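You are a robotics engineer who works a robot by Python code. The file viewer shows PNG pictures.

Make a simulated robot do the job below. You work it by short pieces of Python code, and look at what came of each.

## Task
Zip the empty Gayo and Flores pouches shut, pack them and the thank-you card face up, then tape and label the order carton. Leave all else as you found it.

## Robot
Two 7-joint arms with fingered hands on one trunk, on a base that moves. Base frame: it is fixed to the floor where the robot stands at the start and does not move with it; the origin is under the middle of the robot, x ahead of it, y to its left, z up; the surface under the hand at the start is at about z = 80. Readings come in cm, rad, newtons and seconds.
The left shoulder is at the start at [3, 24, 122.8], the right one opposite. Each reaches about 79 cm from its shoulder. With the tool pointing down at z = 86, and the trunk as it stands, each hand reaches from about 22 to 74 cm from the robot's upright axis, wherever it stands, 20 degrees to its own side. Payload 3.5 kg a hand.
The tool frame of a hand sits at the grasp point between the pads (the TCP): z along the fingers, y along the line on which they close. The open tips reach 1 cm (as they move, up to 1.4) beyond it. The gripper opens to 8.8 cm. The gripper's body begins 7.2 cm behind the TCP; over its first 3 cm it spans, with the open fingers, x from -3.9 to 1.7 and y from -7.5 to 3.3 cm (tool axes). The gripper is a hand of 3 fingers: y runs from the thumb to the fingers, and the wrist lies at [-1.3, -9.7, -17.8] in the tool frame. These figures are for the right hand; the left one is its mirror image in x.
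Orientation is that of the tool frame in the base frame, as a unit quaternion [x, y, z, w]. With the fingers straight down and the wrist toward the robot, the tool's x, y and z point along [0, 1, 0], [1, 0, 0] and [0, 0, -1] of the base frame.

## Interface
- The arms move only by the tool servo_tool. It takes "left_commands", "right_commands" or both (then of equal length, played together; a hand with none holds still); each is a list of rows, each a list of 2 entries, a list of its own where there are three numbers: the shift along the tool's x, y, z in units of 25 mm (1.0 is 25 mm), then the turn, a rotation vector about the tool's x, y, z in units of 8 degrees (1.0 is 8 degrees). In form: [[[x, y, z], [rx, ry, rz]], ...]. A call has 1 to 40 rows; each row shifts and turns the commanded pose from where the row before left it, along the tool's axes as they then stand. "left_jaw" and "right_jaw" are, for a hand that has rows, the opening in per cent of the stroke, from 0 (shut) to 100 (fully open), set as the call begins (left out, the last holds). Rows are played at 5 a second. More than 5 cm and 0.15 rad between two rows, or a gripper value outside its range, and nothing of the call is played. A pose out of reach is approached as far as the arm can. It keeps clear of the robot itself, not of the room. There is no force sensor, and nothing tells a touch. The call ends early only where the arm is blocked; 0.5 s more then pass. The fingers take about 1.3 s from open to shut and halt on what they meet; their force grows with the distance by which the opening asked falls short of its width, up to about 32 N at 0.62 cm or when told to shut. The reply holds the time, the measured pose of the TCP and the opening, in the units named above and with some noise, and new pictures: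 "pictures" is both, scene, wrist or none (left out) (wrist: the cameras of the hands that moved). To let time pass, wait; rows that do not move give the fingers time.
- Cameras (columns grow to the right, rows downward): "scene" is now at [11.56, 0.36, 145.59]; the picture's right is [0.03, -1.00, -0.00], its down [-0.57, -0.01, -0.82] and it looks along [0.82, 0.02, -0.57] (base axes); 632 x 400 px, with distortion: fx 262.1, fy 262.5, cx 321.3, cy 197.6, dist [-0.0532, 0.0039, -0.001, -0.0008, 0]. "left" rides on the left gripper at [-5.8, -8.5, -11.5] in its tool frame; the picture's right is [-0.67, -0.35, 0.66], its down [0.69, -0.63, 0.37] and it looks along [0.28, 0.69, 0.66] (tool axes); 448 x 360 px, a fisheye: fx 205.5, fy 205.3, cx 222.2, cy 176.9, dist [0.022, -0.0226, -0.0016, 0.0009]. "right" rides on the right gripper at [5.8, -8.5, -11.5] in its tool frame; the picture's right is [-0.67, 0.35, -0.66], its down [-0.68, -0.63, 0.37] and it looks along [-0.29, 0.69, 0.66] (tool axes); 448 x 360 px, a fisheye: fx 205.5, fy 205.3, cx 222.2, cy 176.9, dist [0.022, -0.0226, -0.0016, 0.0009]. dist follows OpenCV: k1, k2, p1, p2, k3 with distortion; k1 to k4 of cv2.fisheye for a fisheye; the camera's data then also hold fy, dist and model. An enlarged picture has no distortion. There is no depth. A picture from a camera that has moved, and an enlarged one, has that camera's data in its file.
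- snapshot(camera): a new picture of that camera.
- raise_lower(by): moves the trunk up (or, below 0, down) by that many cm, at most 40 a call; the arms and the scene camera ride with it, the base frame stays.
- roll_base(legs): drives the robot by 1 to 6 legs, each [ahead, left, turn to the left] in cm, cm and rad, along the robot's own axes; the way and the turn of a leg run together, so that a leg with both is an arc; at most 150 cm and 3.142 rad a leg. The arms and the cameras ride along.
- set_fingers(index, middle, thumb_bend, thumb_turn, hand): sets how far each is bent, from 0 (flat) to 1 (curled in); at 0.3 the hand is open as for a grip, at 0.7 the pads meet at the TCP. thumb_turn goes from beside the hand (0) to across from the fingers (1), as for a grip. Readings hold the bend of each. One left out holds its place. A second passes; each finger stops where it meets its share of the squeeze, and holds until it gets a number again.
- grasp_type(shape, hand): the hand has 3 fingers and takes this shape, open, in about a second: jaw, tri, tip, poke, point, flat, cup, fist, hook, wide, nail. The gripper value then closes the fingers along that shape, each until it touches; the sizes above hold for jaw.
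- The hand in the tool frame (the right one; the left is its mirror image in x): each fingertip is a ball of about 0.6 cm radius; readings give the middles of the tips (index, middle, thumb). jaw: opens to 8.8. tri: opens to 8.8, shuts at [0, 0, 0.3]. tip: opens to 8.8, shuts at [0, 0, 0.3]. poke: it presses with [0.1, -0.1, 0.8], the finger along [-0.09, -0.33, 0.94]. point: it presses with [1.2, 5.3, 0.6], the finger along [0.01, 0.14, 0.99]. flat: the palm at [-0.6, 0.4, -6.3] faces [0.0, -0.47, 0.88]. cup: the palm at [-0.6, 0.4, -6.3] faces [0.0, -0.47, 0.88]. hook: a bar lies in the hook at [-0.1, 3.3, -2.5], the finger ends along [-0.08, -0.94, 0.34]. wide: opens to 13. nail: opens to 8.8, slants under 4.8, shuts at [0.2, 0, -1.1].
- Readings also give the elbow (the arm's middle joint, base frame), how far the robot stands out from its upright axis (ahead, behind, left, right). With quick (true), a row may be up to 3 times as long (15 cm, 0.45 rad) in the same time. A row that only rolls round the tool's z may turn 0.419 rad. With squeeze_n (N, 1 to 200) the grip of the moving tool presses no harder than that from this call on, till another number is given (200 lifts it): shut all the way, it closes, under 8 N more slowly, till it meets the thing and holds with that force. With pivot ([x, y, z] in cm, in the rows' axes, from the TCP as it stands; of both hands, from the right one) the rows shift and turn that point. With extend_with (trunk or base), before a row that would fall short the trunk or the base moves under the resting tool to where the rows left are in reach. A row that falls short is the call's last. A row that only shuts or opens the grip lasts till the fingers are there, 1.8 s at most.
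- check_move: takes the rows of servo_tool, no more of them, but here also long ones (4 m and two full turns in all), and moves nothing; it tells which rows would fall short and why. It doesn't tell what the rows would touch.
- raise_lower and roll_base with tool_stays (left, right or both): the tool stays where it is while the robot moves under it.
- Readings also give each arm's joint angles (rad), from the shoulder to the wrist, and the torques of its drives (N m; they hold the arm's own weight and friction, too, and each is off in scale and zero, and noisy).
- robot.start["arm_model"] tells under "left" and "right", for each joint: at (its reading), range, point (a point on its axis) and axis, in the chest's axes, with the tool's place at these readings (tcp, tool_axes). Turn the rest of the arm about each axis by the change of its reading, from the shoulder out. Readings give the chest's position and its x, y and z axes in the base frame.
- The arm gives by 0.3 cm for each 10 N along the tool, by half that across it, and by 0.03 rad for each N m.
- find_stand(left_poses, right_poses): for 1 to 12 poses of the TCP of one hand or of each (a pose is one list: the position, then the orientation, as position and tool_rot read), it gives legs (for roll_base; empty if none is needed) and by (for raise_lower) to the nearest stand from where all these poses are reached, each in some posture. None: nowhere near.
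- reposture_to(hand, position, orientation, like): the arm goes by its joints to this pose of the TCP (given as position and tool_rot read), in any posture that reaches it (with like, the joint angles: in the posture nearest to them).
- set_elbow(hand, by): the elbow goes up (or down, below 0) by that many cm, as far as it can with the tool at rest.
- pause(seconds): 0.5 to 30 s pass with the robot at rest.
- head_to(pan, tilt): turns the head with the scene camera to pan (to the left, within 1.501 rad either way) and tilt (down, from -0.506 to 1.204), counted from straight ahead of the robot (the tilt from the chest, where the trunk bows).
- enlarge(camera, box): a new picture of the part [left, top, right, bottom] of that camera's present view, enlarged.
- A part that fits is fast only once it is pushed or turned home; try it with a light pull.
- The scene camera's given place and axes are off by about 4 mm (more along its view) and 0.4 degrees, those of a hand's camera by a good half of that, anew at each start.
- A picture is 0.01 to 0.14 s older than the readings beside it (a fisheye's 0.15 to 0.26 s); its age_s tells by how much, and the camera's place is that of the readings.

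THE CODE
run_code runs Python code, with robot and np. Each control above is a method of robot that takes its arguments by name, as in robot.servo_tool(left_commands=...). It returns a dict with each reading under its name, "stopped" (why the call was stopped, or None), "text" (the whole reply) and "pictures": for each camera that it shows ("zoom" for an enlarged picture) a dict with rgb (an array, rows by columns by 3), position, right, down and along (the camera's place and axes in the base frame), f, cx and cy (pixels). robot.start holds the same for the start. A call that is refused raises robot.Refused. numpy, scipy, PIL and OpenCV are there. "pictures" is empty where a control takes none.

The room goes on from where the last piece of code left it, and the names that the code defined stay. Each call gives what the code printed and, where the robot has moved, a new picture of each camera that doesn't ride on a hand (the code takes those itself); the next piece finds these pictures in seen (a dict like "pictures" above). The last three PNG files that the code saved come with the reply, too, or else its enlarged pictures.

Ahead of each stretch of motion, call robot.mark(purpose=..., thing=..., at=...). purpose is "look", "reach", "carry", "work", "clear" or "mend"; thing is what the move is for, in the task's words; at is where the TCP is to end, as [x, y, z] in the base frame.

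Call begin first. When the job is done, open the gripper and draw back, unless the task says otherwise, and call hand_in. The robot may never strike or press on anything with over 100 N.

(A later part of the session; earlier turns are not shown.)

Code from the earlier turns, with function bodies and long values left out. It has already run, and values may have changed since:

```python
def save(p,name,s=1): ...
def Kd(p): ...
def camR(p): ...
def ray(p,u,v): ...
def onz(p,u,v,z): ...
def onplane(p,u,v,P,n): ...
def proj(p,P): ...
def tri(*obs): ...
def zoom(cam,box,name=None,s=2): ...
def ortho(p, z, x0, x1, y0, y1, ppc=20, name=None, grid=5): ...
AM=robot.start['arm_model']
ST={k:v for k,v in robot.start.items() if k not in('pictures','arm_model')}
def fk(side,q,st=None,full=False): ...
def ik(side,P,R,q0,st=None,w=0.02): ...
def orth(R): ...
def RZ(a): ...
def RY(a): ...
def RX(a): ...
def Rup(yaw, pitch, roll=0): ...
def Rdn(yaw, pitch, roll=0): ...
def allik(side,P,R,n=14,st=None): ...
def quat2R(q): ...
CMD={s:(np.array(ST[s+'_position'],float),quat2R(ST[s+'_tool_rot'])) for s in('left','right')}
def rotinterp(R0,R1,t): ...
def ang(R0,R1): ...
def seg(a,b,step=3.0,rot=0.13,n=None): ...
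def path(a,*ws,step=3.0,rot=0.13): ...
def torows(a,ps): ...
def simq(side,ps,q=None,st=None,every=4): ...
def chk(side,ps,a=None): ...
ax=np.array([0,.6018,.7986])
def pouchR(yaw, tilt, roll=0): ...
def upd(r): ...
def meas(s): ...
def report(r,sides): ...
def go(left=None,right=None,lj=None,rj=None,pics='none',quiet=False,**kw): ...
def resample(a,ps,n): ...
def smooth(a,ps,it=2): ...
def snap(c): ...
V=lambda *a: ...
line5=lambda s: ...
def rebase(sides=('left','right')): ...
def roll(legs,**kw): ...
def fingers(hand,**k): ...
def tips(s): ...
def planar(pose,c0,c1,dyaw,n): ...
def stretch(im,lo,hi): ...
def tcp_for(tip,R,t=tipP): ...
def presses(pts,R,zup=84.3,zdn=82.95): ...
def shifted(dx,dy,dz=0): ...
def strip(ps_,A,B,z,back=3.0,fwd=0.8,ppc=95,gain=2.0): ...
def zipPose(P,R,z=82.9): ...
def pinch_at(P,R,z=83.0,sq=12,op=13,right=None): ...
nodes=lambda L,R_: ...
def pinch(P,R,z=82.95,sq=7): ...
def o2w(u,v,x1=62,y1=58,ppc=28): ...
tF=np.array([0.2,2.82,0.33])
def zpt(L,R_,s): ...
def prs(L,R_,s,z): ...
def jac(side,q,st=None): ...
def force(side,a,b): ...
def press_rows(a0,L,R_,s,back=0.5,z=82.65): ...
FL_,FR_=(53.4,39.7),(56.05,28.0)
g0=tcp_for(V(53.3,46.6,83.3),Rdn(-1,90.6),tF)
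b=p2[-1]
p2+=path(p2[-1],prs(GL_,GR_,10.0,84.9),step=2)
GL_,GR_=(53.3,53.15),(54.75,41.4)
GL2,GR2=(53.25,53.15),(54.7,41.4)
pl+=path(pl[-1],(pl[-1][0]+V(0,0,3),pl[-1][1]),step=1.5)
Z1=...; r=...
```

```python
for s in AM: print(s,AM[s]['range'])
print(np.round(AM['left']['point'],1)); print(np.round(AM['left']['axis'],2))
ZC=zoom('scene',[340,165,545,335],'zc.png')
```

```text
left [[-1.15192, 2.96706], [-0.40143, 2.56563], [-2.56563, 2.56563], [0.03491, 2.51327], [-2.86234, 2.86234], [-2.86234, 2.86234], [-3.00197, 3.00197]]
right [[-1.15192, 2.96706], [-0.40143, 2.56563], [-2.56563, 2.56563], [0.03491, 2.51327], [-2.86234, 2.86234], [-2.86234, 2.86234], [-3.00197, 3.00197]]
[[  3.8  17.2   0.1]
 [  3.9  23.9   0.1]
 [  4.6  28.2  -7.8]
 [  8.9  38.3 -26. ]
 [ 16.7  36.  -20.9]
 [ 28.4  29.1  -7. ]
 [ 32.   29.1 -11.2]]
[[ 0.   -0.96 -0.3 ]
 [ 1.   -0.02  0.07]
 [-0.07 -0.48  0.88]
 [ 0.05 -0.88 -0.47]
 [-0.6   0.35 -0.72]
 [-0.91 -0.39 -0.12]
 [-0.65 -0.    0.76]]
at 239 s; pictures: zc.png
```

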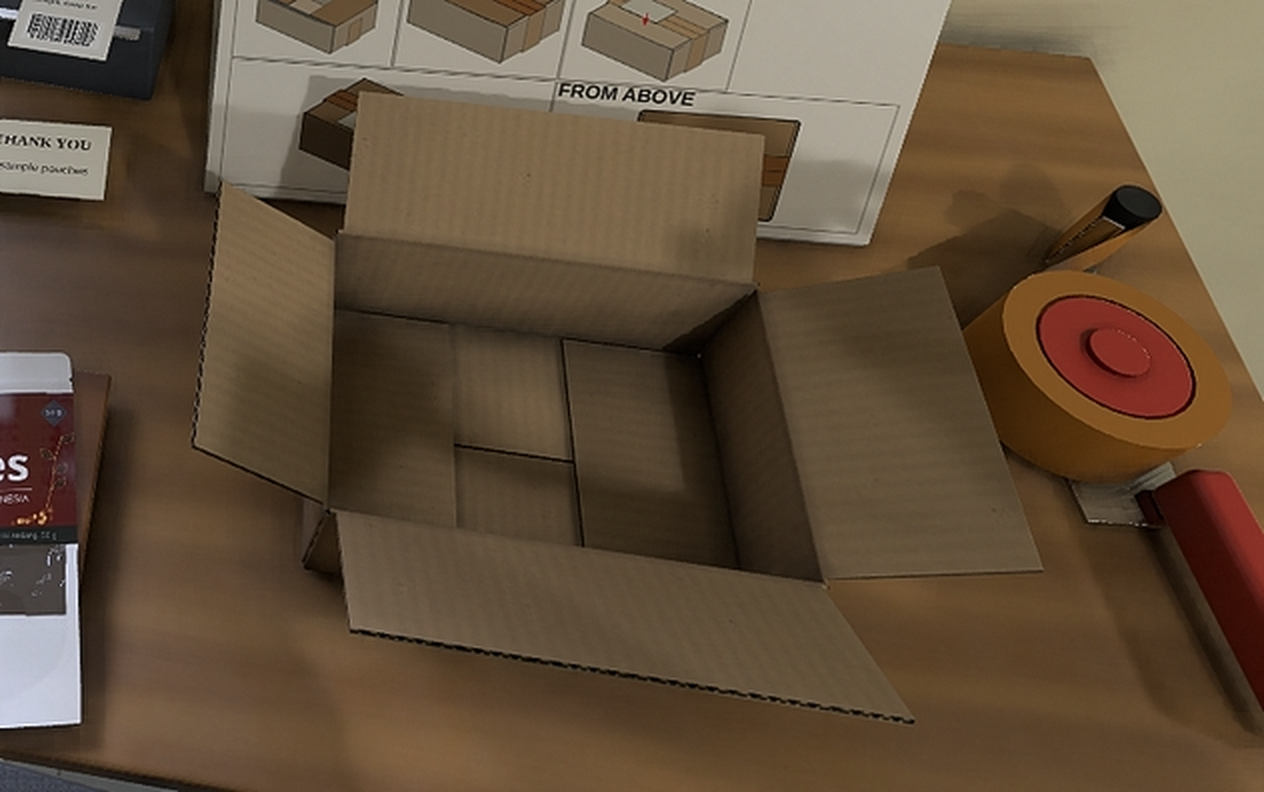

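```python
B0=np.array(ST['robot x, y, heading'])
def stand(bx,by,dz=0): return shifted(bx-B0[0],by-B0[1],dz)
def U(yaw): return V(np.cos(np.radians(yaw)),np.sin(np.radians(yaw)),0)
Gb=V(36.25,44.55,83); Fb=V(36.9,28.8,83)
for bx,by in((8,12),(10,8),(6,14)):
    st=stand(bx,by); print('base',bx,by)
    for nm,P,R in (('G0',Gb+2.3*U(7),Rup(7,22)),('G20',Gb+2.3*U(7),Rup(27,22)),('F0',Fb+2.3*U(16),Rup(16,22)),('F20',Fb+2.3*U(16),Rup(36,22)),('P0',V(58.3,7.5,86),Rup(-86,48)),('P20',V(58.3,7.5,86),Rup(-66,48)),('card',V(69.6,33.7,82),Rup(6,22))):
        qs=allik('left',P,R,n=8,st=st)
        qs=[q for q in qs if q[5]<0] or qs
        print(' ',nm,[np.round(q,2) for q in (qs[:1]+qs[-1:])])
```

```text
base 8 12
  G0 [array([-0.34, -0.4 ,  0.39,  2.28,  2.78,  1.56, -1.  ]), array([ 0.  ,  1.24, -0.88,  2.3 ,  2.86,  1.25,  1.09])]
  G20 [array([-0.37, -0.4 ,  0.2 ,  2.26,  2.5 ,  1.44, -0.46]), array([ 0.13,  1.11, -0.96,  2.29,  2.72,  1.66,  1.22])]
  F0 [array([-0.51, -0.28, -0.39,  2.19,  2.19,  1.43, -0.11]), array([-0.27,  0.17, -0.6 ,  2.2 ,  2.18,  1.76,  0.24])]
  F20 [array([-0.45, -0.4 , -0.42,  2.08,  1.87,  1.51,  0.23]), array([ 1.54,  0.34, -2.28,  2.11, -2.86,  1.61,  2.59])]
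  P0 [array([ 0.81, -0.4 ,  0.15,  1.06,  0.49, -2.13,  2.7 ]), array([ 0.85, -0.1 , -0.37,  1.07,  1.05, -2.11,  3.  ])]
  P20 [array([ 0.75, -0.4 ,  0.06,  1.13,  2.17,  2.14, -1.53]), array([ 1.29,  0.29, -1.41,  1.15, -2.23,  1.44, -0.43])]
  card [array([ 0.74, -0.36,  0.75,  1.18,  2.32,  1.18, -0.53]), array([ 1.32,  0.63, -1.91,  1.19, -2.43,  0.74,  1.33])]
base 10 8
  G0 [array([-0.28, -0.4 ,  0.61,  2.28,  0.72, -1.64,  2.95]), array([-0.32, -0.35,  0.55,  2.28,  0.72, -1.62,  3.  ])]
  G20 [array([-0.35, -0.4 ,  0.38,  2.29,  2.64,  1.47, -0.61]), array([ 0.03,  1.26, -0.92,  2.31,  2.77,  1.48,  1.34])]
  F0 [array([-0.62, -0.4 , -0.24,  2.27,  2.36,  1.31, -0.33]), array([-0.24,  0.46, -0.66,  2.29,  2.31,  1.78,  0.44])]
  F20 [array([-0.54, -0.4 , -0.34,  2.18,  2.  ,  1.43,  0.13]), array([ 1.66,  0.22, -2.51,  2.2 , -2.86,  1.44,  2.94])]
  P0 [array([ 0.67, -0.4 ,  0.13,  1.29,  0.55, -2.29,  2.68]), array([ 0.68, -0.12, -0.24,  1.3 ,  1.02, -2.32,  3.  ])]
  P20 [array([ 0.61, -0.4 ,  0.05,  1.35,  2.04,  2.28, -1.74]), array([ 1.22,  0.44, -1.37,  1.38, -2.32,  1.48, -0.39])]
  card [array([ 0.68, -0.35,  0.79,  1.31,  2.38,  1.25, -0.68]), array([ 1.26,  0.77, -1.84,  1.32, -2.55,  0.75,  1.33])]
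base 6 14
  G0 [array([-0.31, -0.4 ,  0.31,  2.25,  2.7 ,  1.54, -0.92]), array([ 0.19,  1.21, -1.03,  2.28,  2.86,  1.32,  1.12])]
  G20 [array([-0.33, -0.4 ,  0.14,  2.22,  2.41,  1.45, -0.39]), array([ 0.2 ,  1.03, -0.97,  2.25,  2.71,  1.73,  1.16])]
  F0 [array([-0.42, -0.29, -0.41,  2.12,  2.12,  1.48, -0.07]), array([-0.23,  0.06, -0.58,  2.13,  2.14,  1.75,  0.19])]
  F20 [array([-0.35, -0.4 , -0.43,  1.99,  1.82,  1.58,  0.27]), array([ 1.48,  0.38, -2.17,  2.03, -2.86,  1.67,  2.42])]
  P0 [array([ 0.96, -0.4 ,  0.25,  0.84,  0.38, -1.97,  2.65]), array([ 1.07,  0.01, -0.72,  0.85,  1.32, -1.82,  3.  ])]
  P20 [array([ 0.9 , -0.4 ,  0.13,  0.92,  2.26,  2.  , -1.41]), array([ 1.34,  0.18, -1.42,  0.94, -2.15,  1.41, -0.52])]
  card [array([ 1.41, -0.4 ,  2.09,  1.04, -0.91, -0.64,  2.66]), array([ 1.41, -0.4 ,  2.09,  1.04, -0.91, -0.64,  2.66])]
at 239 s; pictures: none, as the robot has not moved
```

```python
from scipy.spatial.transform import Rotation as Ro
def spin(a,deg,dp=V(0,0,0),Rend=None,n=None):
    # turn about the flange axis while blending to the end pose
    n=n or int(np.ceil(abs(np.radians(deg))/0.125)); out=[]
    Re=a[1]@Ro.from_rotvec(np.array(ax)*np.radians(deg)).as_matrix()
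    dv=Ro.from_matrix(Rend@Re.T).as_rotvec() if Rend is not None else np.zeros(3)
    for k in range(1,n+1):
        t=k/n; R=Ro.from_rotvec(dv*t).as_matrix()@a[1]@Ro.from_rotvec(np.array(ax)*np.radians(deg*t)).as_matrix()
        out.append((a[0]+dp*t,R))
    return out
def shiftp(ps,d): return [(p+d,R) for p,R in ps]
def coarse(ps,n=40):
    idx=np.unique(np.round(np.linspace(0,len(ps)-1,min(n,len(ps)))).astype(int)); return [ps[i] for i in idx]
def pickpath(a,b,yaw,rel,pitch=18,inn=2.2):
    R=Rup(yaw+rel,pitch); P=b+inn*U(yaw); pre=P-4.5*U(yaw+rel)
    return R,P,pre
for bx,by in ((8,12),(6,12)):
    d=V(bx-B0[0],by-B0[1],0)
    a=(CMD['left'][0]+d,CMD['left'][1])
    R,P,pre=pickpath(a,Gb,7,25)
    for deg in(170,):
        ps=spin(a,deg,pre+V(-1,0,5)-a[0],R,n=24)
        print(max(ang(x[1],y[1]) for x,y in zip(ps,ps[1:])))
        ps+=path(ps[-1],(pre,R),(P,R),(P+V(0,0,12),R),(V(48,30,100),Rup(-15,18)),(V(58,14,98),Rup(-61,25)),(V(58.3,7.5,86),Rup(-61,48)))
        r=chk('left',shiftp(coarse(ps),-d)); simq('left',ps,st=stand(bx,by),every=6)
        R,P,pre=pickpath(a,Fb,16,25)
        ps=coarse(ps,22)+coarse(path(ps[-1],(V(55,14,100),Rup(-50,35)),(pre+V(0,0,10),R),(pre,R),(P,R)),18)
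        r=chk('left',shiftp(ps,-d))
```

```text
0.11650354466768927
left hand would fall short: row 25, 26, 27, 28, 29, 30, 31, 32, 33 (row 25: joint 4 at its end (1 is at the shoulder); short by 3.4 cm and 0.0 rad; another posture of the arm reaches the last pose; with extend_with the robot looks for a place from which the rows are in reach)
left fingertips at the last pose, as now bent (base frame): [[66.9, 15.2, 83.9], [65.7, 14.5, 83.9], [68.5, 11.3, 87.8]]
0 [41.13 44.57 87.91] [ 0.27  1.45 -0.86  2.35  0.67 -1.22  1.67] 0.0
6 [39.17 44.01 87.93] [ 0.41  1.38 -1.05  2.42  0.69 -1.49  1.17] 0.0
12 [37.21 43.46 87.96] [ 0.52  1.28 -1.25  2.48  0.71 -1.76  0.7 ] 0.0
18 [35.25 42.9  87.98] [ 0.59  1.21 -1.47  2.51  0.73 -1.98  0.24] 0.0
24 [34.12 42.43 85.5 ] [-0.08  0.93 -0.86  2.43  0.47 -1.97 -0.85] 0.0
30 [38.43 44.82 92.  ] [-0.17  0.72 -0.39  2.51  0.71 -2.12 -1.21] 0.12
31 [38.43 44.82 95.  ] [-0.23 -0.   -0.06  2.51  0.39 -2.09 -2.  ] 1.89
32 [39.8  42.7  95.71] [-0.2  -0.19 -0.02  2.51  0.31 -2.03 -2.3 ] 2.01
33 [41.17 40.58 96.43] [-0.16 -0.27 -0.01  2.51  0.33 -2.04 -2.45] 1.97
34 [42.53 38.47 97.14] [-0.12 -0.31 -0.    2.51  0.38 -2.09 -2.55] 1.73
35 [43.9  36.35 97.86] [-0.07 -0.33 -0.    2.51  0.46 -2.17 -2.6 ] 1.29
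36 [45.27 34.23 98.57] [-0.01 -0.34  0.    2.51  0.57 -2.26 -2.63] 0.62
42 [53.71 20.86 98.86] [ 0.37 -0.39  0.09  2.12  0.94 -2.54 -2.85] 0.0
48 [58.18 10.1  90.8 ] [ 0.65 -0.28 -0.07  1.45  0.85 -2.31 -2.98] 0.0
50 [58.3  7.5 86. ] [ 0.75 -0.28 -0.16  1.14  0.75 -2.16 -2.95] 0.0
left hand would fall short: row 14, 15, 16, 17, 18, 19 (row 14: joint 4 at its end (1 is at the shoulder); short by 3.6 cm and 0.0 rad; another posture of the arm reaches the last pose; with extend_with the robot looks for a place from which the rows are in reach)
left fingertips at the last pose, as now bent (base frame): [[47.4, 35.4, 80.2], [48.4, 34.3, 80.2], [49.0, 36.1, 85.6]]
0.11650354466768927
left hand would fall short: row 25, 26, 27, 28, 29, 30 (row 25: joint 4 at its end (1 is at the shoulder); short by 2.9 cm and 0.0 rad; another posture of the arm reaches the last pose; with extend_with the robot looks for a place from which the rows are in reach)
left fingertips at the last pose, as now bent (base frame): [[68.9, 15.2, 83.9], [67.7, 14.5, 83.9], [70.5, 11.3, 87.8]]
0 [39.21 44.57 87.91] [ 0.27  1.45 -0.86  2.34  0.67 -1.22  1.67] 0.0
6 [37.75 44.01 87.93] [ 0.43  1.37 -1.04  2.41  0.71 -1.49  1.16] 0.0
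12 [36.29 43.46 87.96] [ 0.54  1.28 -1.25  2.45  0.73 -1.74  0.68] 0.0
18 [34.83 42.9  87.98] [ 0.63  1.2  -1.46  2.47  0.76 -1.94  0.21] 0.0
24 [34.12 42.43 85.5 ] [ 0.7   1.13 -1.66  2.41  0.73 -1.99 -0.21] 0.0
30 [38.43 44.82 92.  ] [ 0.9   1.32 -1.6   2.5   0.9  -1.86 -0.35] 0.0
31 [38.43 44.82 95.  ] [-0.1   0.54 -0.25  2.51  0.83 -2.32 -1.31] 0.57
32 [39.8  42.7  95.71] [-0.12  0.16 -0.12  2.51  0.62 -2.25 -1.83] 0.55
33 [41.17 40.58 96.43] [-0.1  -0.01 -0.07  2.51  0.56 -2.22 -2.11] 0.43
36 [45.27 34.23 98.57] [ 0.05 -0.1  -0.06  2.47  0.76 -2.35 -2.33] 0.0
42 [53.71 20.86 98.86] [ 0.42 -0.11 -0.05  2.04  1.14 -2.45 -2.62] 0.0
48 [58.18 10.1  90.8 ] [ 0.74 -0.12 -0.22  1.35  1.02 -2.21 -2.89] 0.0
50 [58.3  7.5 86. ] [ 0.86 -0.16 -0.31  1.01  0.91 -2.06 -2.91] 0.0
left hand would fall short: row 14, 15, 16, 28 (row 14: joint 4 at its end (1 is at the shoulder); short by 2.8 cm and 0.0 rad; another posture of the arm reaches the last pose; with extend_with the robot looks for a place from which the rows are in reach)
left fingertips at the last pose, as now bent (base frame): [[49.5, 35.4, 80.2], [50.4, 34.3, 80.2], [51.0, 36.1, 85.6]]
at 239 s; pictures: scene
```

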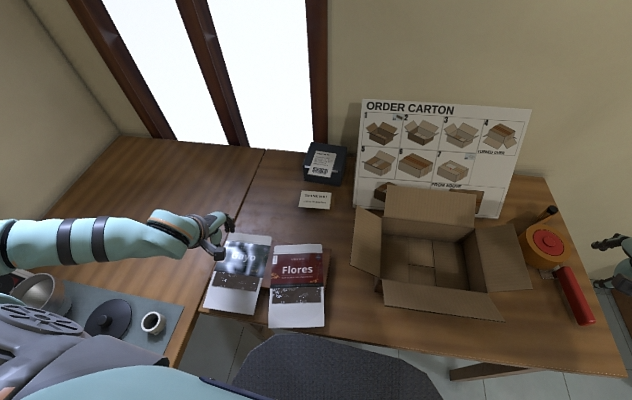

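```python
robot.mark(purpose='reach',thing='Gayo pouch',at=[38.4,44.8,83.0])
r=roll([[-9.0,-5.9,0]])
print(ST['robot x, y, heading'],meas('left')[0],meas('right')[0])
p=r['pictures']['scene']; save(p,'s.png',2)
```

```text
time_s: 240.4
left_position: [41.73, 44.5, 87.86]
left_tool_rot: [0.661, 0.75, -0.01, -0.006]
left_width: 4.43
left_shape: jaw
left_bend: [0.5, 0.5, 0.51, 1.0]
left_fingertips: [[-0.48, 2.87, 0.47], [0.89, 2.82, 0.37], [-0.04, -2.92, 0.33]]
left_joint angles: [0.232, 1.456, -0.826, 2.334, 0.654, -1.182, 1.761]
left_joint torques: [4.48, 6.21, 5.94, 2.56, -0.21, -0.03, -0.02]
left_elbow: [16.29, 65.53, 117.89]
right_position: [45.28, -28.77, 100.48]
right_tool_rot: [0.791, 0.609, 0.033, 0.04]
right_width: 6.08
right_shape: fingers
right_bend: [0.31, 0.3, 0.51, 1.0]
right_fingertips: [[0.5, 4.84, 0.28], [-0.89, 4.95, 0.34], [0.03, -2.86, 0.18]]
right_joint angles: [-0.237, 1.286, 0.201, 2.335, 1.134, -1.428, 1.356]
right_joint torques: [4.56, 9.67, 4.68, 1.91, -0.36, 0.09, 0.16]
right_elbow: [9.29, -41.13, 114.66]
trunk travel left (down, up): [-30.5, 14.9]
robot x, y, heading: [8.19, 12.15, -0.001]
stands out: [43.1, 26.4, 60.0, 60.6]
chest position: [6.91, 11.8, 123.01]
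chest axes: [[0.9982, 0.0011, -0.0607], [-0.0011, 1.0, 0.0008], [0.0607, -0.0008, 0.9982]]
head pan, tilt: [0.25, 0.85]
[8.19, 12.15, -0.001] [41.73 44.5  87.86] [ 45.28 -28.77 100.48]
at 240 s; pictures: scene, s.png
```

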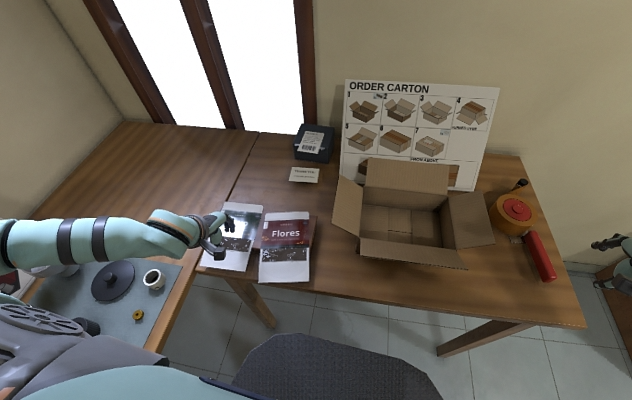

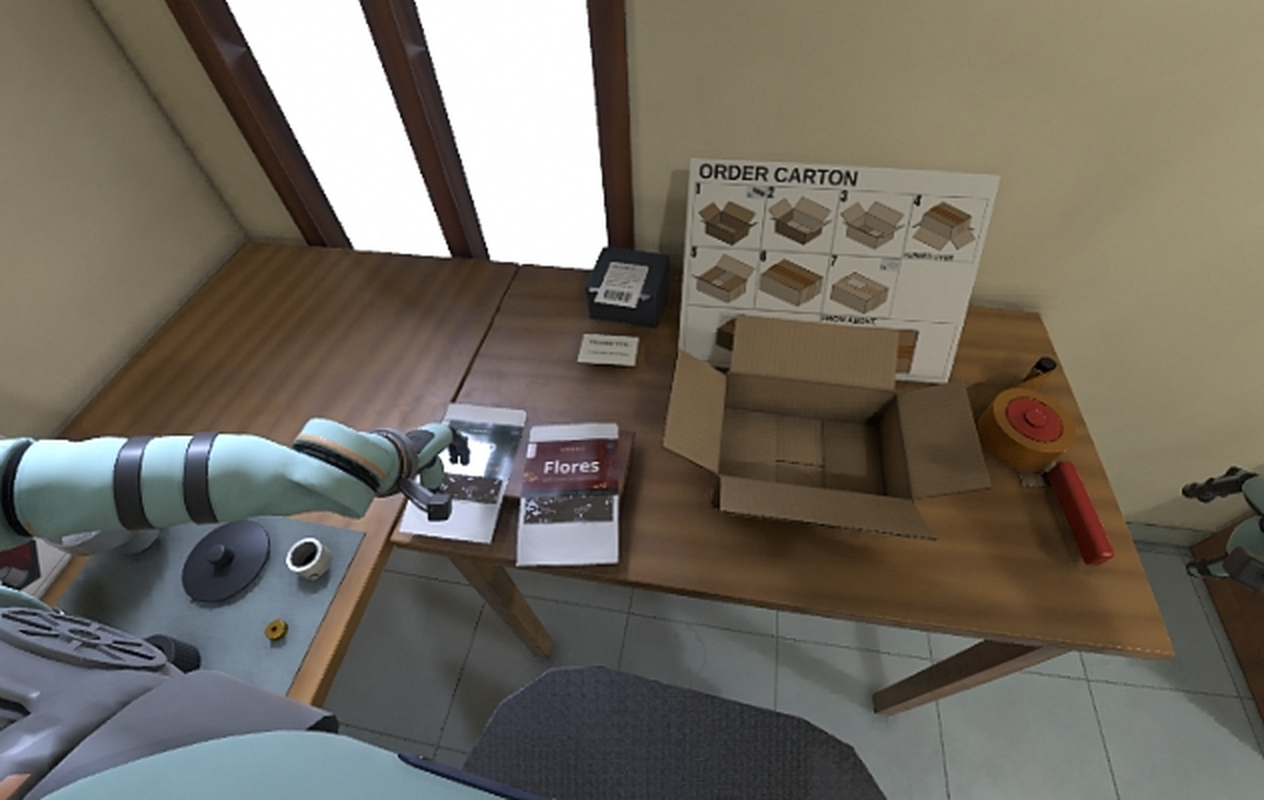

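```python
Zold=Z1
Z2=zoom('scene',[190,190,345,290],'z2.png'); ortho(Z2,83.0,32,62,18,58,ppc=28,name='o1.png',grid=2)
ZG3=zoom('scene',[460,160,600,300],'zg.png')
```

```text
at 240 s; pictures: z2.png, o1.png, zg.png
```

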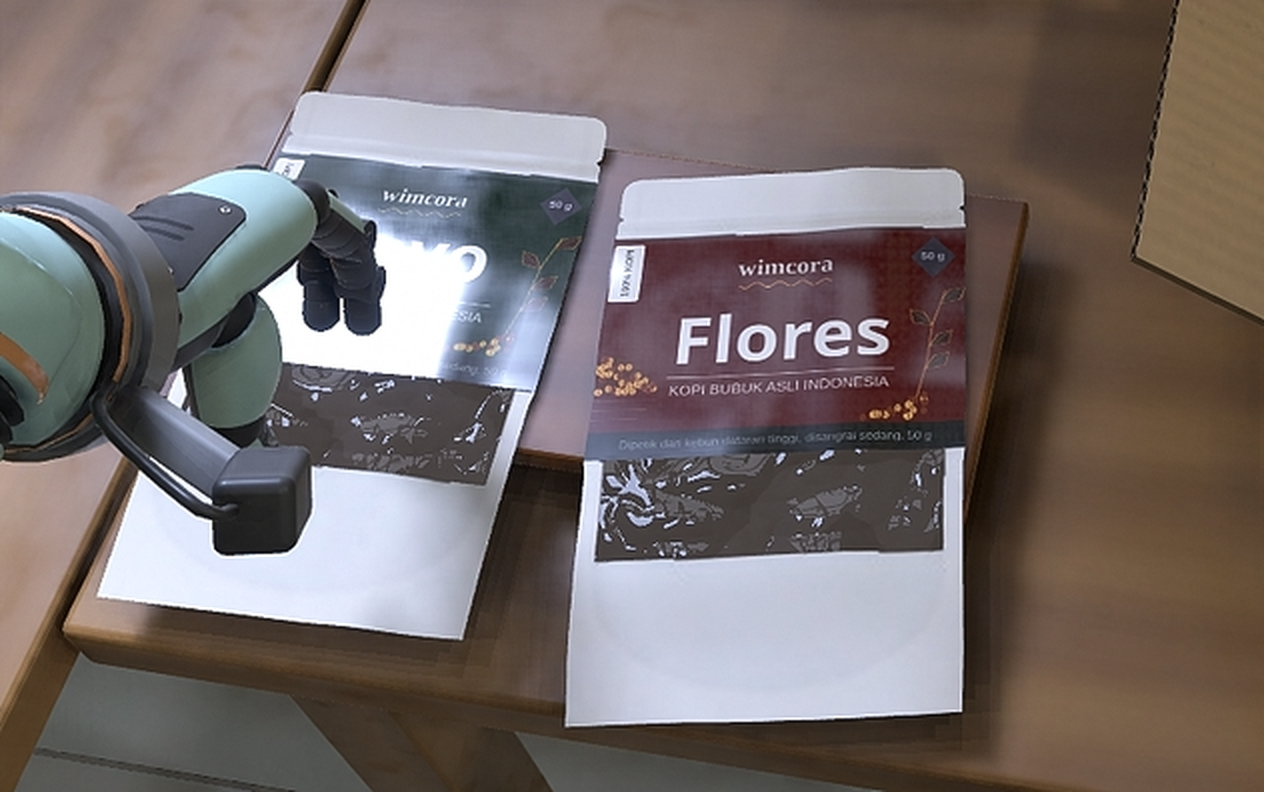

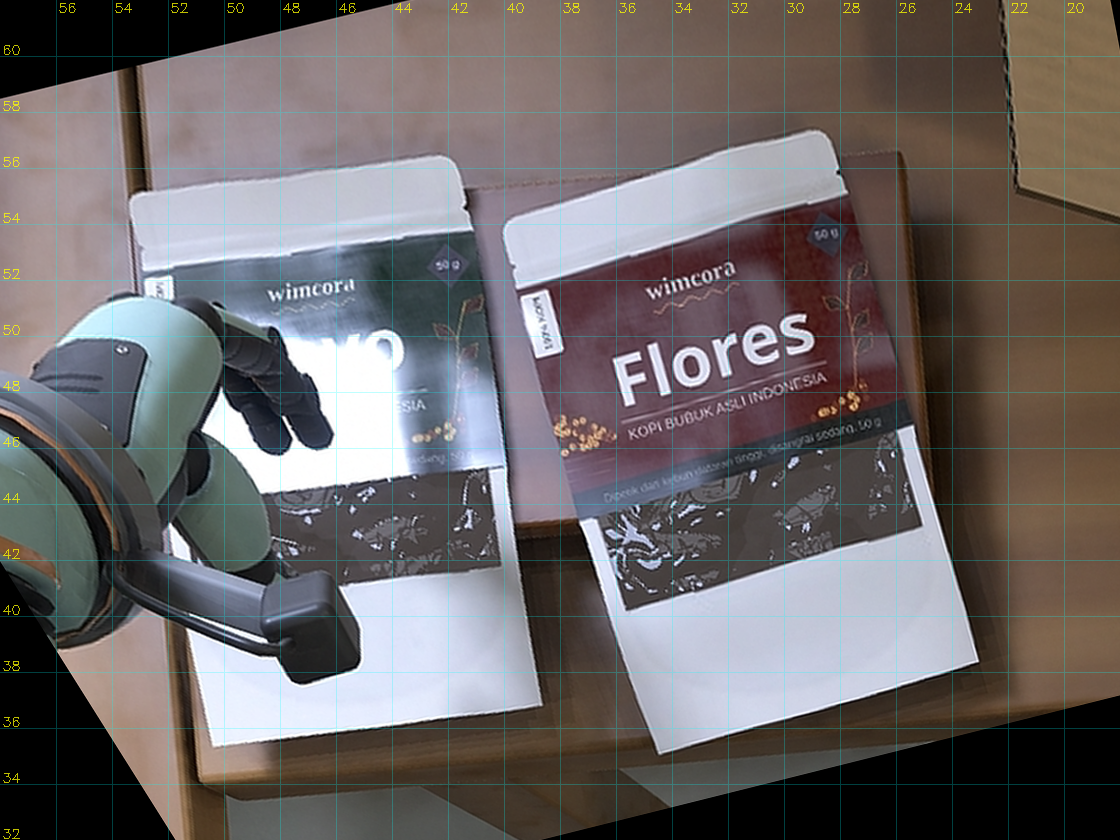

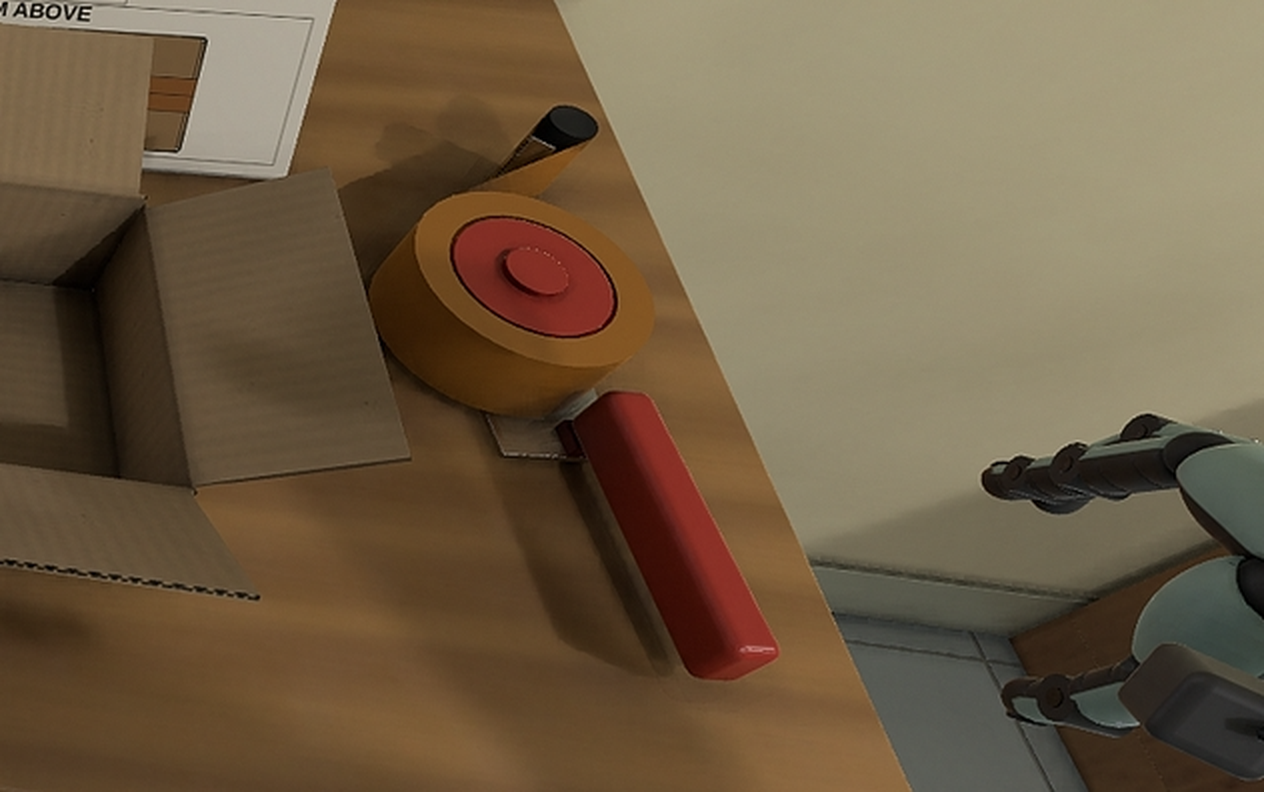

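```python
for n,a,b in (('GbL',(245,615),(97,597)),('GbR',(554,659),(462,639)),('FbL',(642,740),(565,726)),('FbR',(978,726),(962,711))):
    print(n,tri((Zold,*a),(Z2,*b)))
Gb=V(36.2,44.5,82.7)
R,P,pre=pickpath(None,Gb,7,28,pitch=18)
a=CMD['left']
ps=spin(a,168,pre+V(-0.3,0,3.5)-a[0],R,n=22)
ps+=path(ps[-1],(pre,R),step=1.8)
print(max(ang(x[1],y[1]) for x,y in zip([a]+ps,ps)))
r=chk('left',ps+path(ps[-1],(P,R))); simq('left',ps,every=5)
# lowest finger point on the way
for p_,R_ in ps[::3]: print(p_, [(p_+R_@np.array(t)).round(1) for t in ((0,1.6,.3),(0,4,-4),(0,-1.6,.3))])
```

```text
GbL (array([35.8 , 51.32, 81.4 ]), np.float64(0.02))
GbR (array([37.07, 38.9 , 82.3 ]), np.float64(0.03))
FbL (array([35.34, 34.77, 82.1 ]), np.float64(0.02))
FbR (array([38.76, 23.17, 81.98]), np.float64(0.03))
0.1255262055580864
every row is in reach
left fingertips at the last pose, as now bent (base frame): [[37.7, 45.1, 79.9], [38.5, 43.9, 79.9], [39.3, 45.6, 85.3]]
0 [41.4  44.39 87.78] [ 0.27  1.44 -0.86  2.34  0.66 -1.22  1.66] 0.0
5 [39.73 43.87 87.41] [ 0.4   1.36 -1.04  2.4   0.68 -1.47  1.22] 0.0
10 [38.06 43.34 87.03] [ 0.51  1.27 -1.23  2.43  0.7  -1.72  0.8 ] 0.0
15 [36.4  42.82 86.65] [ 0.58  1.18 -1.42  2.44  0.73 -1.92  0.39] 0.0
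20 [34.73 42.29 86.28] [ 0.65  1.12 -1.62  2.45  0.78 -2.09 -0.01] 0.0
23 [34.7  42.19 82.7 ] [ 0.66  1.06 -1.7   2.33  0.69 -2.01 -0.12] 0.0
[41.4  44.39 87.78] [array([43. , 44.5, 87.4]), array([45.5, 44.2, 91.7]), array([39.8, 44.4, 87.5])]
[40.4  44.08 87.56] [array([41.9, 43.8, 87.1]), array([44.4, 41.9, 90.9]), array([38.8, 44.5, 87.4])]
[39.4  43.76 87.33] [array([40.8, 43.2, 86.7]), array([42.6, 39.8, 89.7]), array([38. , 44.7, 87.5])]
[38.4  43.45 87.11] [array([39.5, 42.7, 86.2]), array([40.5, 38.3, 88.2]), array([37.4, 44.6, 87.6])]
[37.4  43.13 86.88] [array([38.2, 42.3, 85.7]), array([38. , 37.5, 86.6]), array([36.8, 44.4, 87.7])]
[36.4  42.82 86.65] [array([36.9, 42.1, 85.3]), array([35.3, 37.5, 85.2]), array([36.2, 44. , 87.8])]
[35.4  42.5  86.43] [array([35.5, 42. , 84.9]), array([32.6, 38.1, 84.2]), array([35.7, 43.4, 87.8])]
[34.4  42.19 86.2 ] [array([34.2, 42.1, 84.6]), array([30.3, 39.3, 83.6]), array([35. , 42.6, 87.6])]
at 240 s; pictures: scene
```

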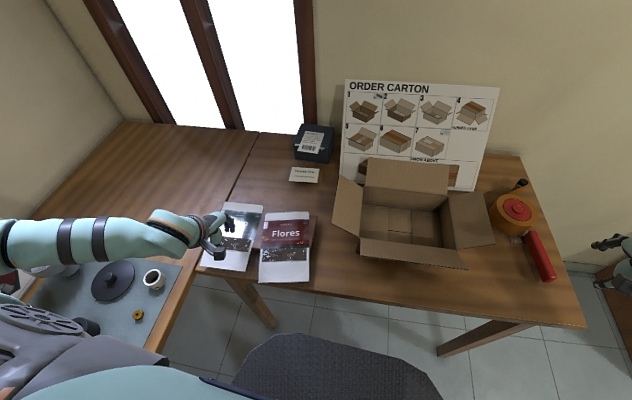

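```python
pre2=pre-0.4*U(35)
ps=spin(a,168,pre2+V(-0.3,0,3.8)-a[0],R,n=22)
ps+=path(ps[-1],(pre2,R),step=1.8)
r=chk('left',ps)
if 'every row' in r['text']:
    r=go(left=ps,lj=20,pics='wrist')
    print(tips('left'))
    L2=zoom('left',[130,90,350,310],'l.png')
    Z3=zoom('scene',[170,190,345,300],'z3.png')
```

```text
every row is in reach
left fingertips at the last pose, as now bent (base frame): [[33.7, 42.2, 79.9], [34.5, 41.1, 79.9], [35.3, 42.8, 85.3]]
t 246.3 stopped: None
  left [34.3  42.14 82.65] err [-0.07  0.18 -0.05] rot [-0.02  0.09 -0.01] w 1.79 q [ 0.63  1.05 -1.69  2.34  0.69 -2.04 -0.11]
[[33.84 42.55 81.17]
 [34.72 41.34 81.24]
 [34.89 42.53 84.11]]
at 246 s; pictures: scene, l.png, z3.png
```

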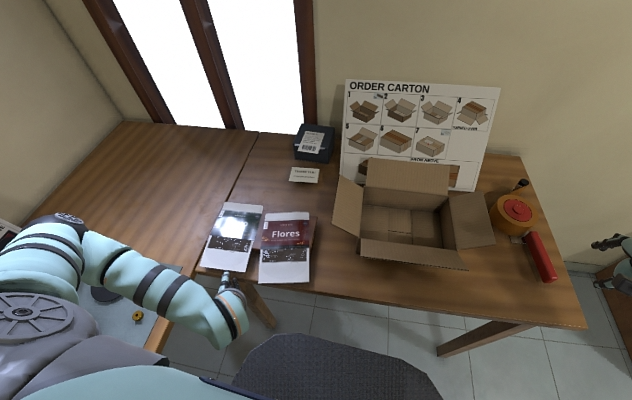

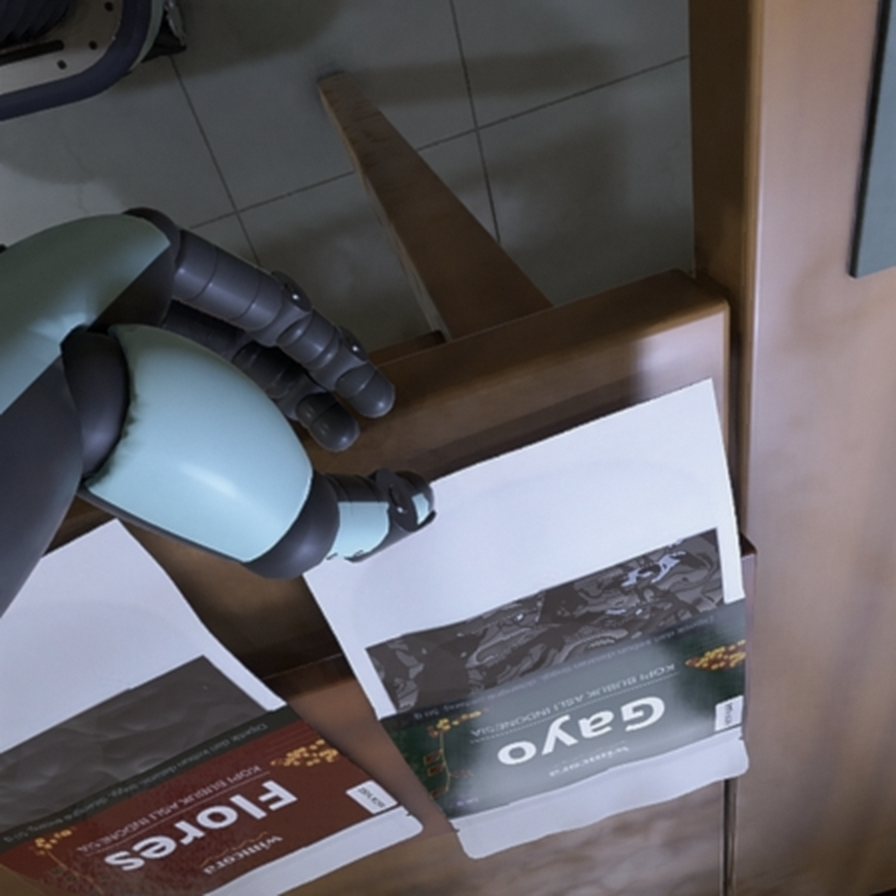

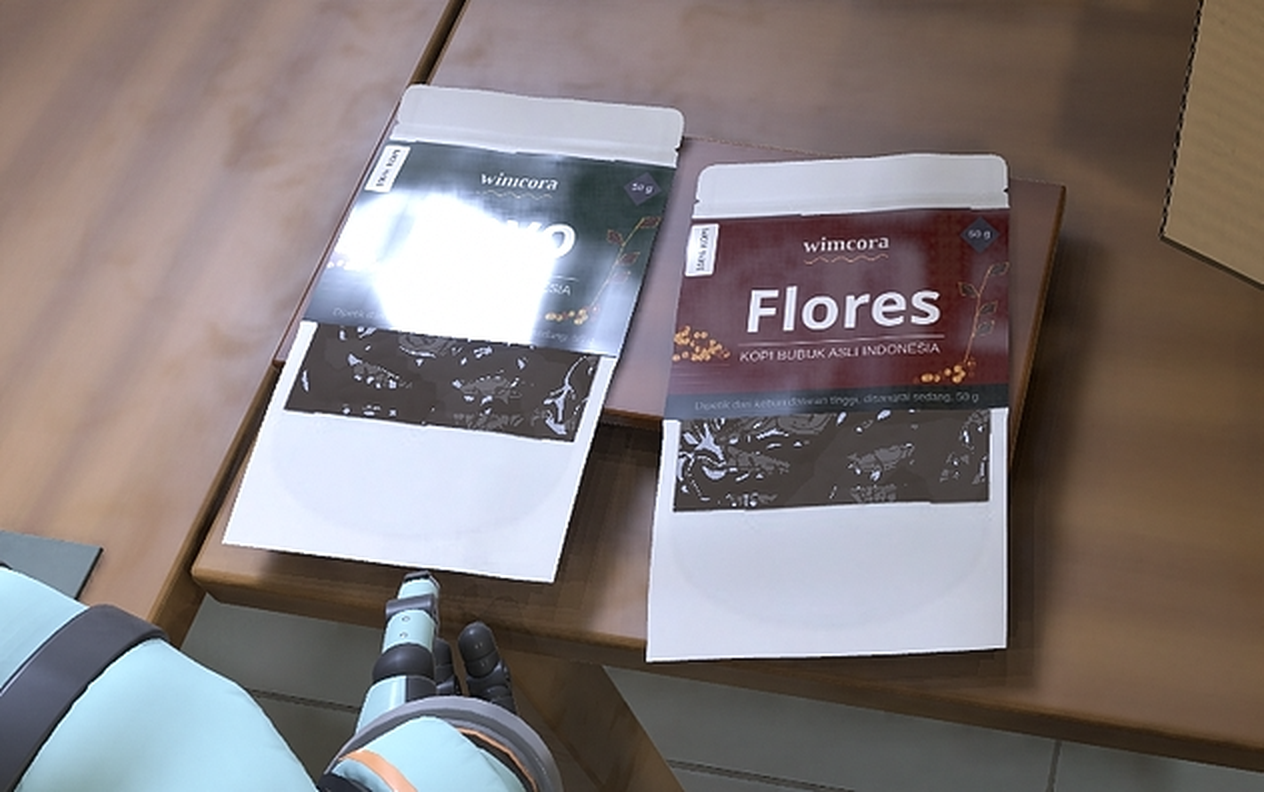

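```python
print(L2['position'])
for n,a_,b_ in (('GbL',(712,379),(221,544)),('GbR',(303,573),(554,583)),('FbL',(115,518),(646,662)),('GwinL',(716,529),(284,409)),('GwinR',(366,646),(574,442)),('table corner',(727,300),(191,573))):
    print(n,tri((L2,*a_),(Z3,*b_)))
for z in(81.5,82,82.5,83): print(z,onz(L2,712,379,z),onz(L2,303,573,z),np.linalg.norm(onz(L2,712,379,z)-onz(L2,303,573,z)))
```

```text
[24.33 42.12 94.27]
GbL (array([35.5 , 50.84, 82.13]), np.float64(0.06))
GbR (array([37.07, 38.97, 83.01]), np.float64(0.47))
FbL (array([35.32, 34.86, 81.69]), np.float64(0.03))
GwinL (array([40.49, 50.9 , 82.8 ]), np.float64(0.08))
GwinR (array([41.84, 40.14, 82.66]), np.float64(0.07))
table corner (array([34.95, 52.8 , 79.7 ]), np.float64(0.05))
81.5 [36.06 51.21 81.5 ] [39.35 38.86 81.5 ] 12.783434648109196
82 [35.6  50.85 82.  ] [38.76 38.99 82.  ] 12.28290862429913
82.5 [35.14 50.5  82.5 ] [38.17 39.11 82.5 ] 11.78238260048906
83 [34.68 50.14 83.  ] [37.58 39.24 83.  ] 11.281856576678988
at 246 s; pictures: none, as the robot has not moved
```

```python
P=V(38.55,44.8,82.55)
ps=path(CMD['left'],(pre2+V(0.5,0.4,-0.15),R),(P,R),step=1.3)
r=go(left=ps)
print(tips('left'))
r=go(left=[CMD['left']],lj=0,squeeze_n=3,pics='wrist')
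print(tips('left'),ST['left_bend'])
save(r['pictures']['left'],'l.png',2)
Z3=zoom('scene',[170,190,345,300],'z3.png')
```

```text
t 247.8 stopped: None
  left [37.78 44.56 82.86] err [-0.77 -0.24  0.31] rot [-1.    1.15 -0.57] w 1.54 q [ 0.75  1.15 -1.71  2.29  0.68 -1.78 -0.26]
[[37.29 44.95 81.38]
 [38.29 43.74 81.78]
 [38.41 45.07 84.27]]
t 248.9 stopped: None
  left [38.57 44.92 82.58] err [0.02 0.12 0.03] rot [-0.12  0.11 -0.18] w 0.0 q [ 0.75  1.14 -1.71  2.27  0.67 -1.8  -0.25]
[[38.47 45.51 82.11]
 [39.45 44.46 82.36]
 [39.04 45.38 83.26]] [0.68, 0.71, 0.7, 1.0]
at 249 s; pictures: scene, l.png, z3.png
```

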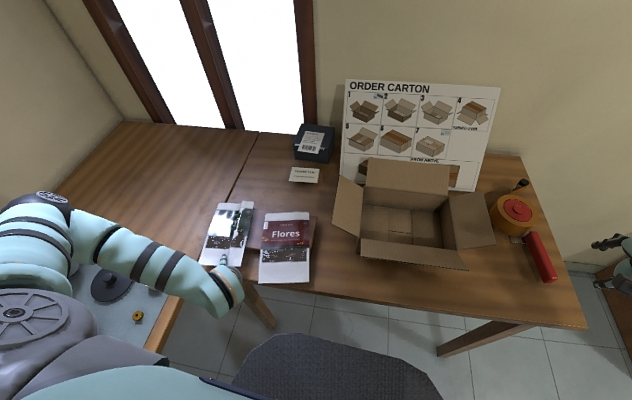

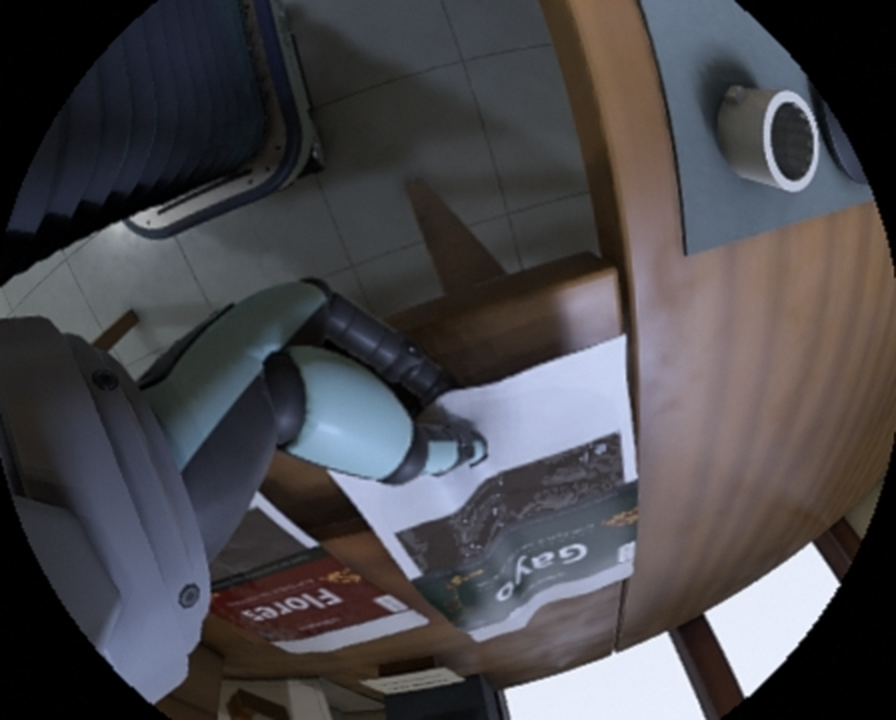

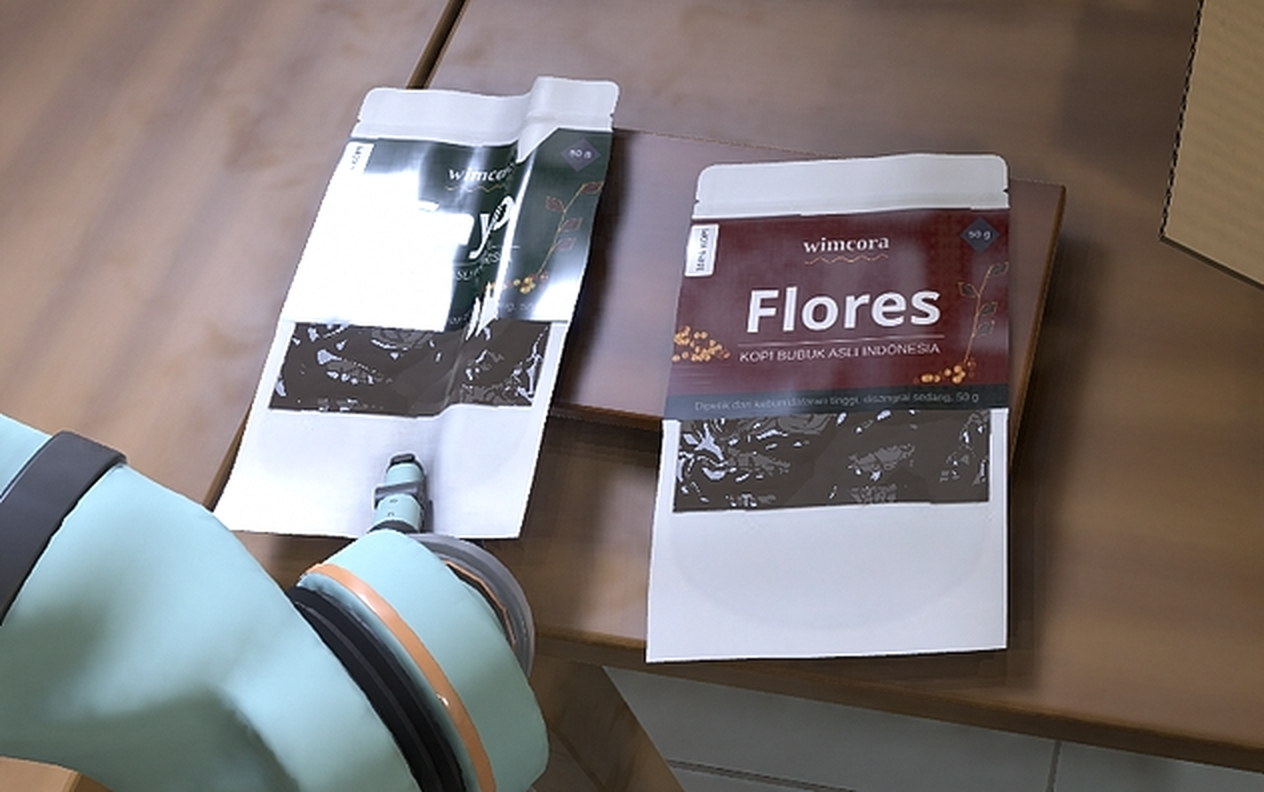

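```python
ps=path(CMD['left'],(V(39.5,45,85.5),Rup(35,17),1.2),(V(44.5,43,92.5),Rup(25,14)),(V(50.5,34,100.5),Rup(-5,10)),step=2.4,rot=.1)
ps=smooth(CMD['left'],ps,2)
r=chk('left',ps)
if 'every row' in r['text']:
    robot.mark(purpose='carry',thing='Gayo pouch',at=[58.3,7.5,86])
    r=go(left=ps,pics='both')
    PS,PL=r['pictures']['scene'],r['pictures']['left']
    L2=zoom('left',[130,120,370,350],'l.png')
    Z3=zoom('scene',[200,90,400,240],'z3.png'); print(tips('left'),ST['left_bend'])
```

```text
every row is in reach
left fingertips at the last pose, as now bent (base frame): [[50.8, 34.6, 99.9], [50.8, 33.1, 100.4], [51.0, 34.3, 101.1]]
t 256.0 stopped: None
  left [ 50.46  34.13 100.53] err [-0.04  0.13  0.03] rot [ 0.37 -0.02  0.02] w 0.0 q [ 1.22  1.31 -1.59  2.5   0.78 -1.45 -1.02]
[[ 50.79  34.76  99.91]
 [ 50.86  33.07 100.58]
 [ 50.82  34.36 100.86]] [0.67, 0.71, 0.7, 1.0]
at 257 s; pictures: scene, l.png, z3.png
```

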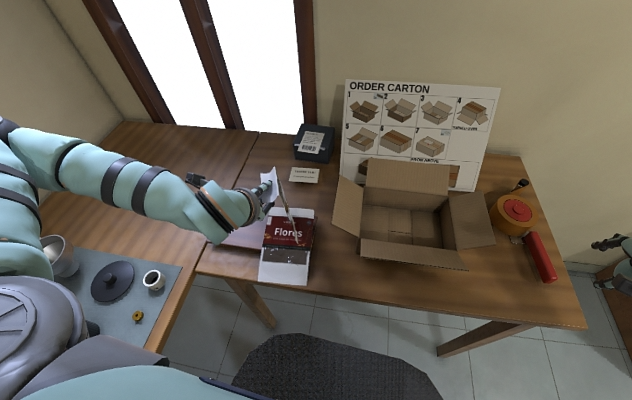

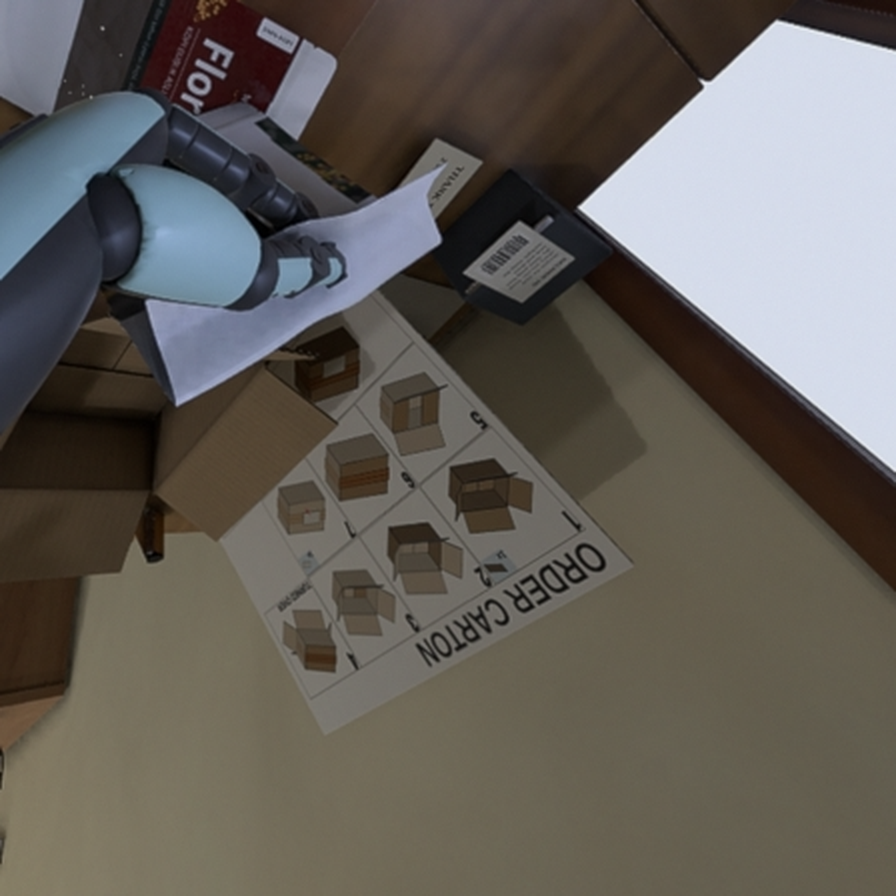

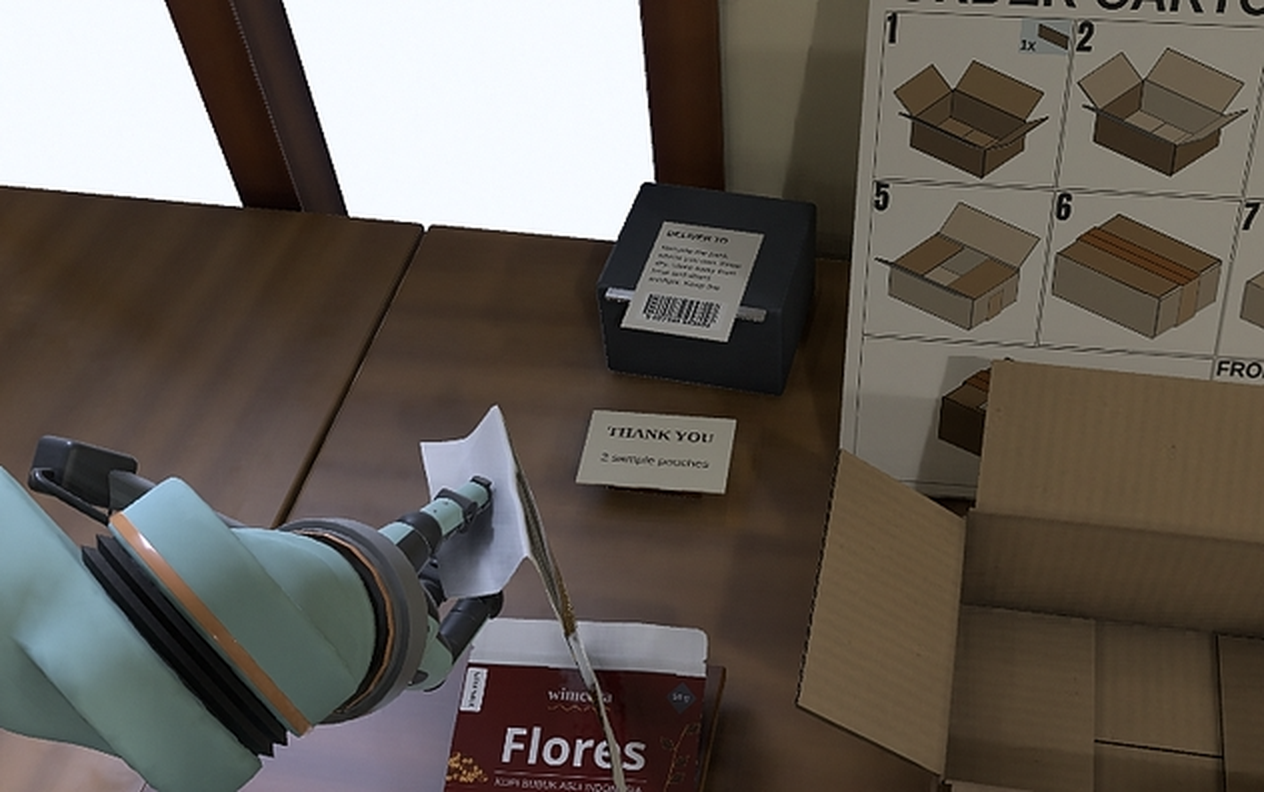

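```python
Z3=zoom('scene',[220,150,350,270],'z3.png')
L2=zoom('left',[110,90,290,270],'l.png')
R2=snap('right'); save(R2,'r.png',2)
print(Z3['position'],L2['position'])
```

```text
[ 18.03  13.86 143.19] [ 41.14  40.73 110.84]
at 261 s; pictures: z3.png, l.png, r.png
```

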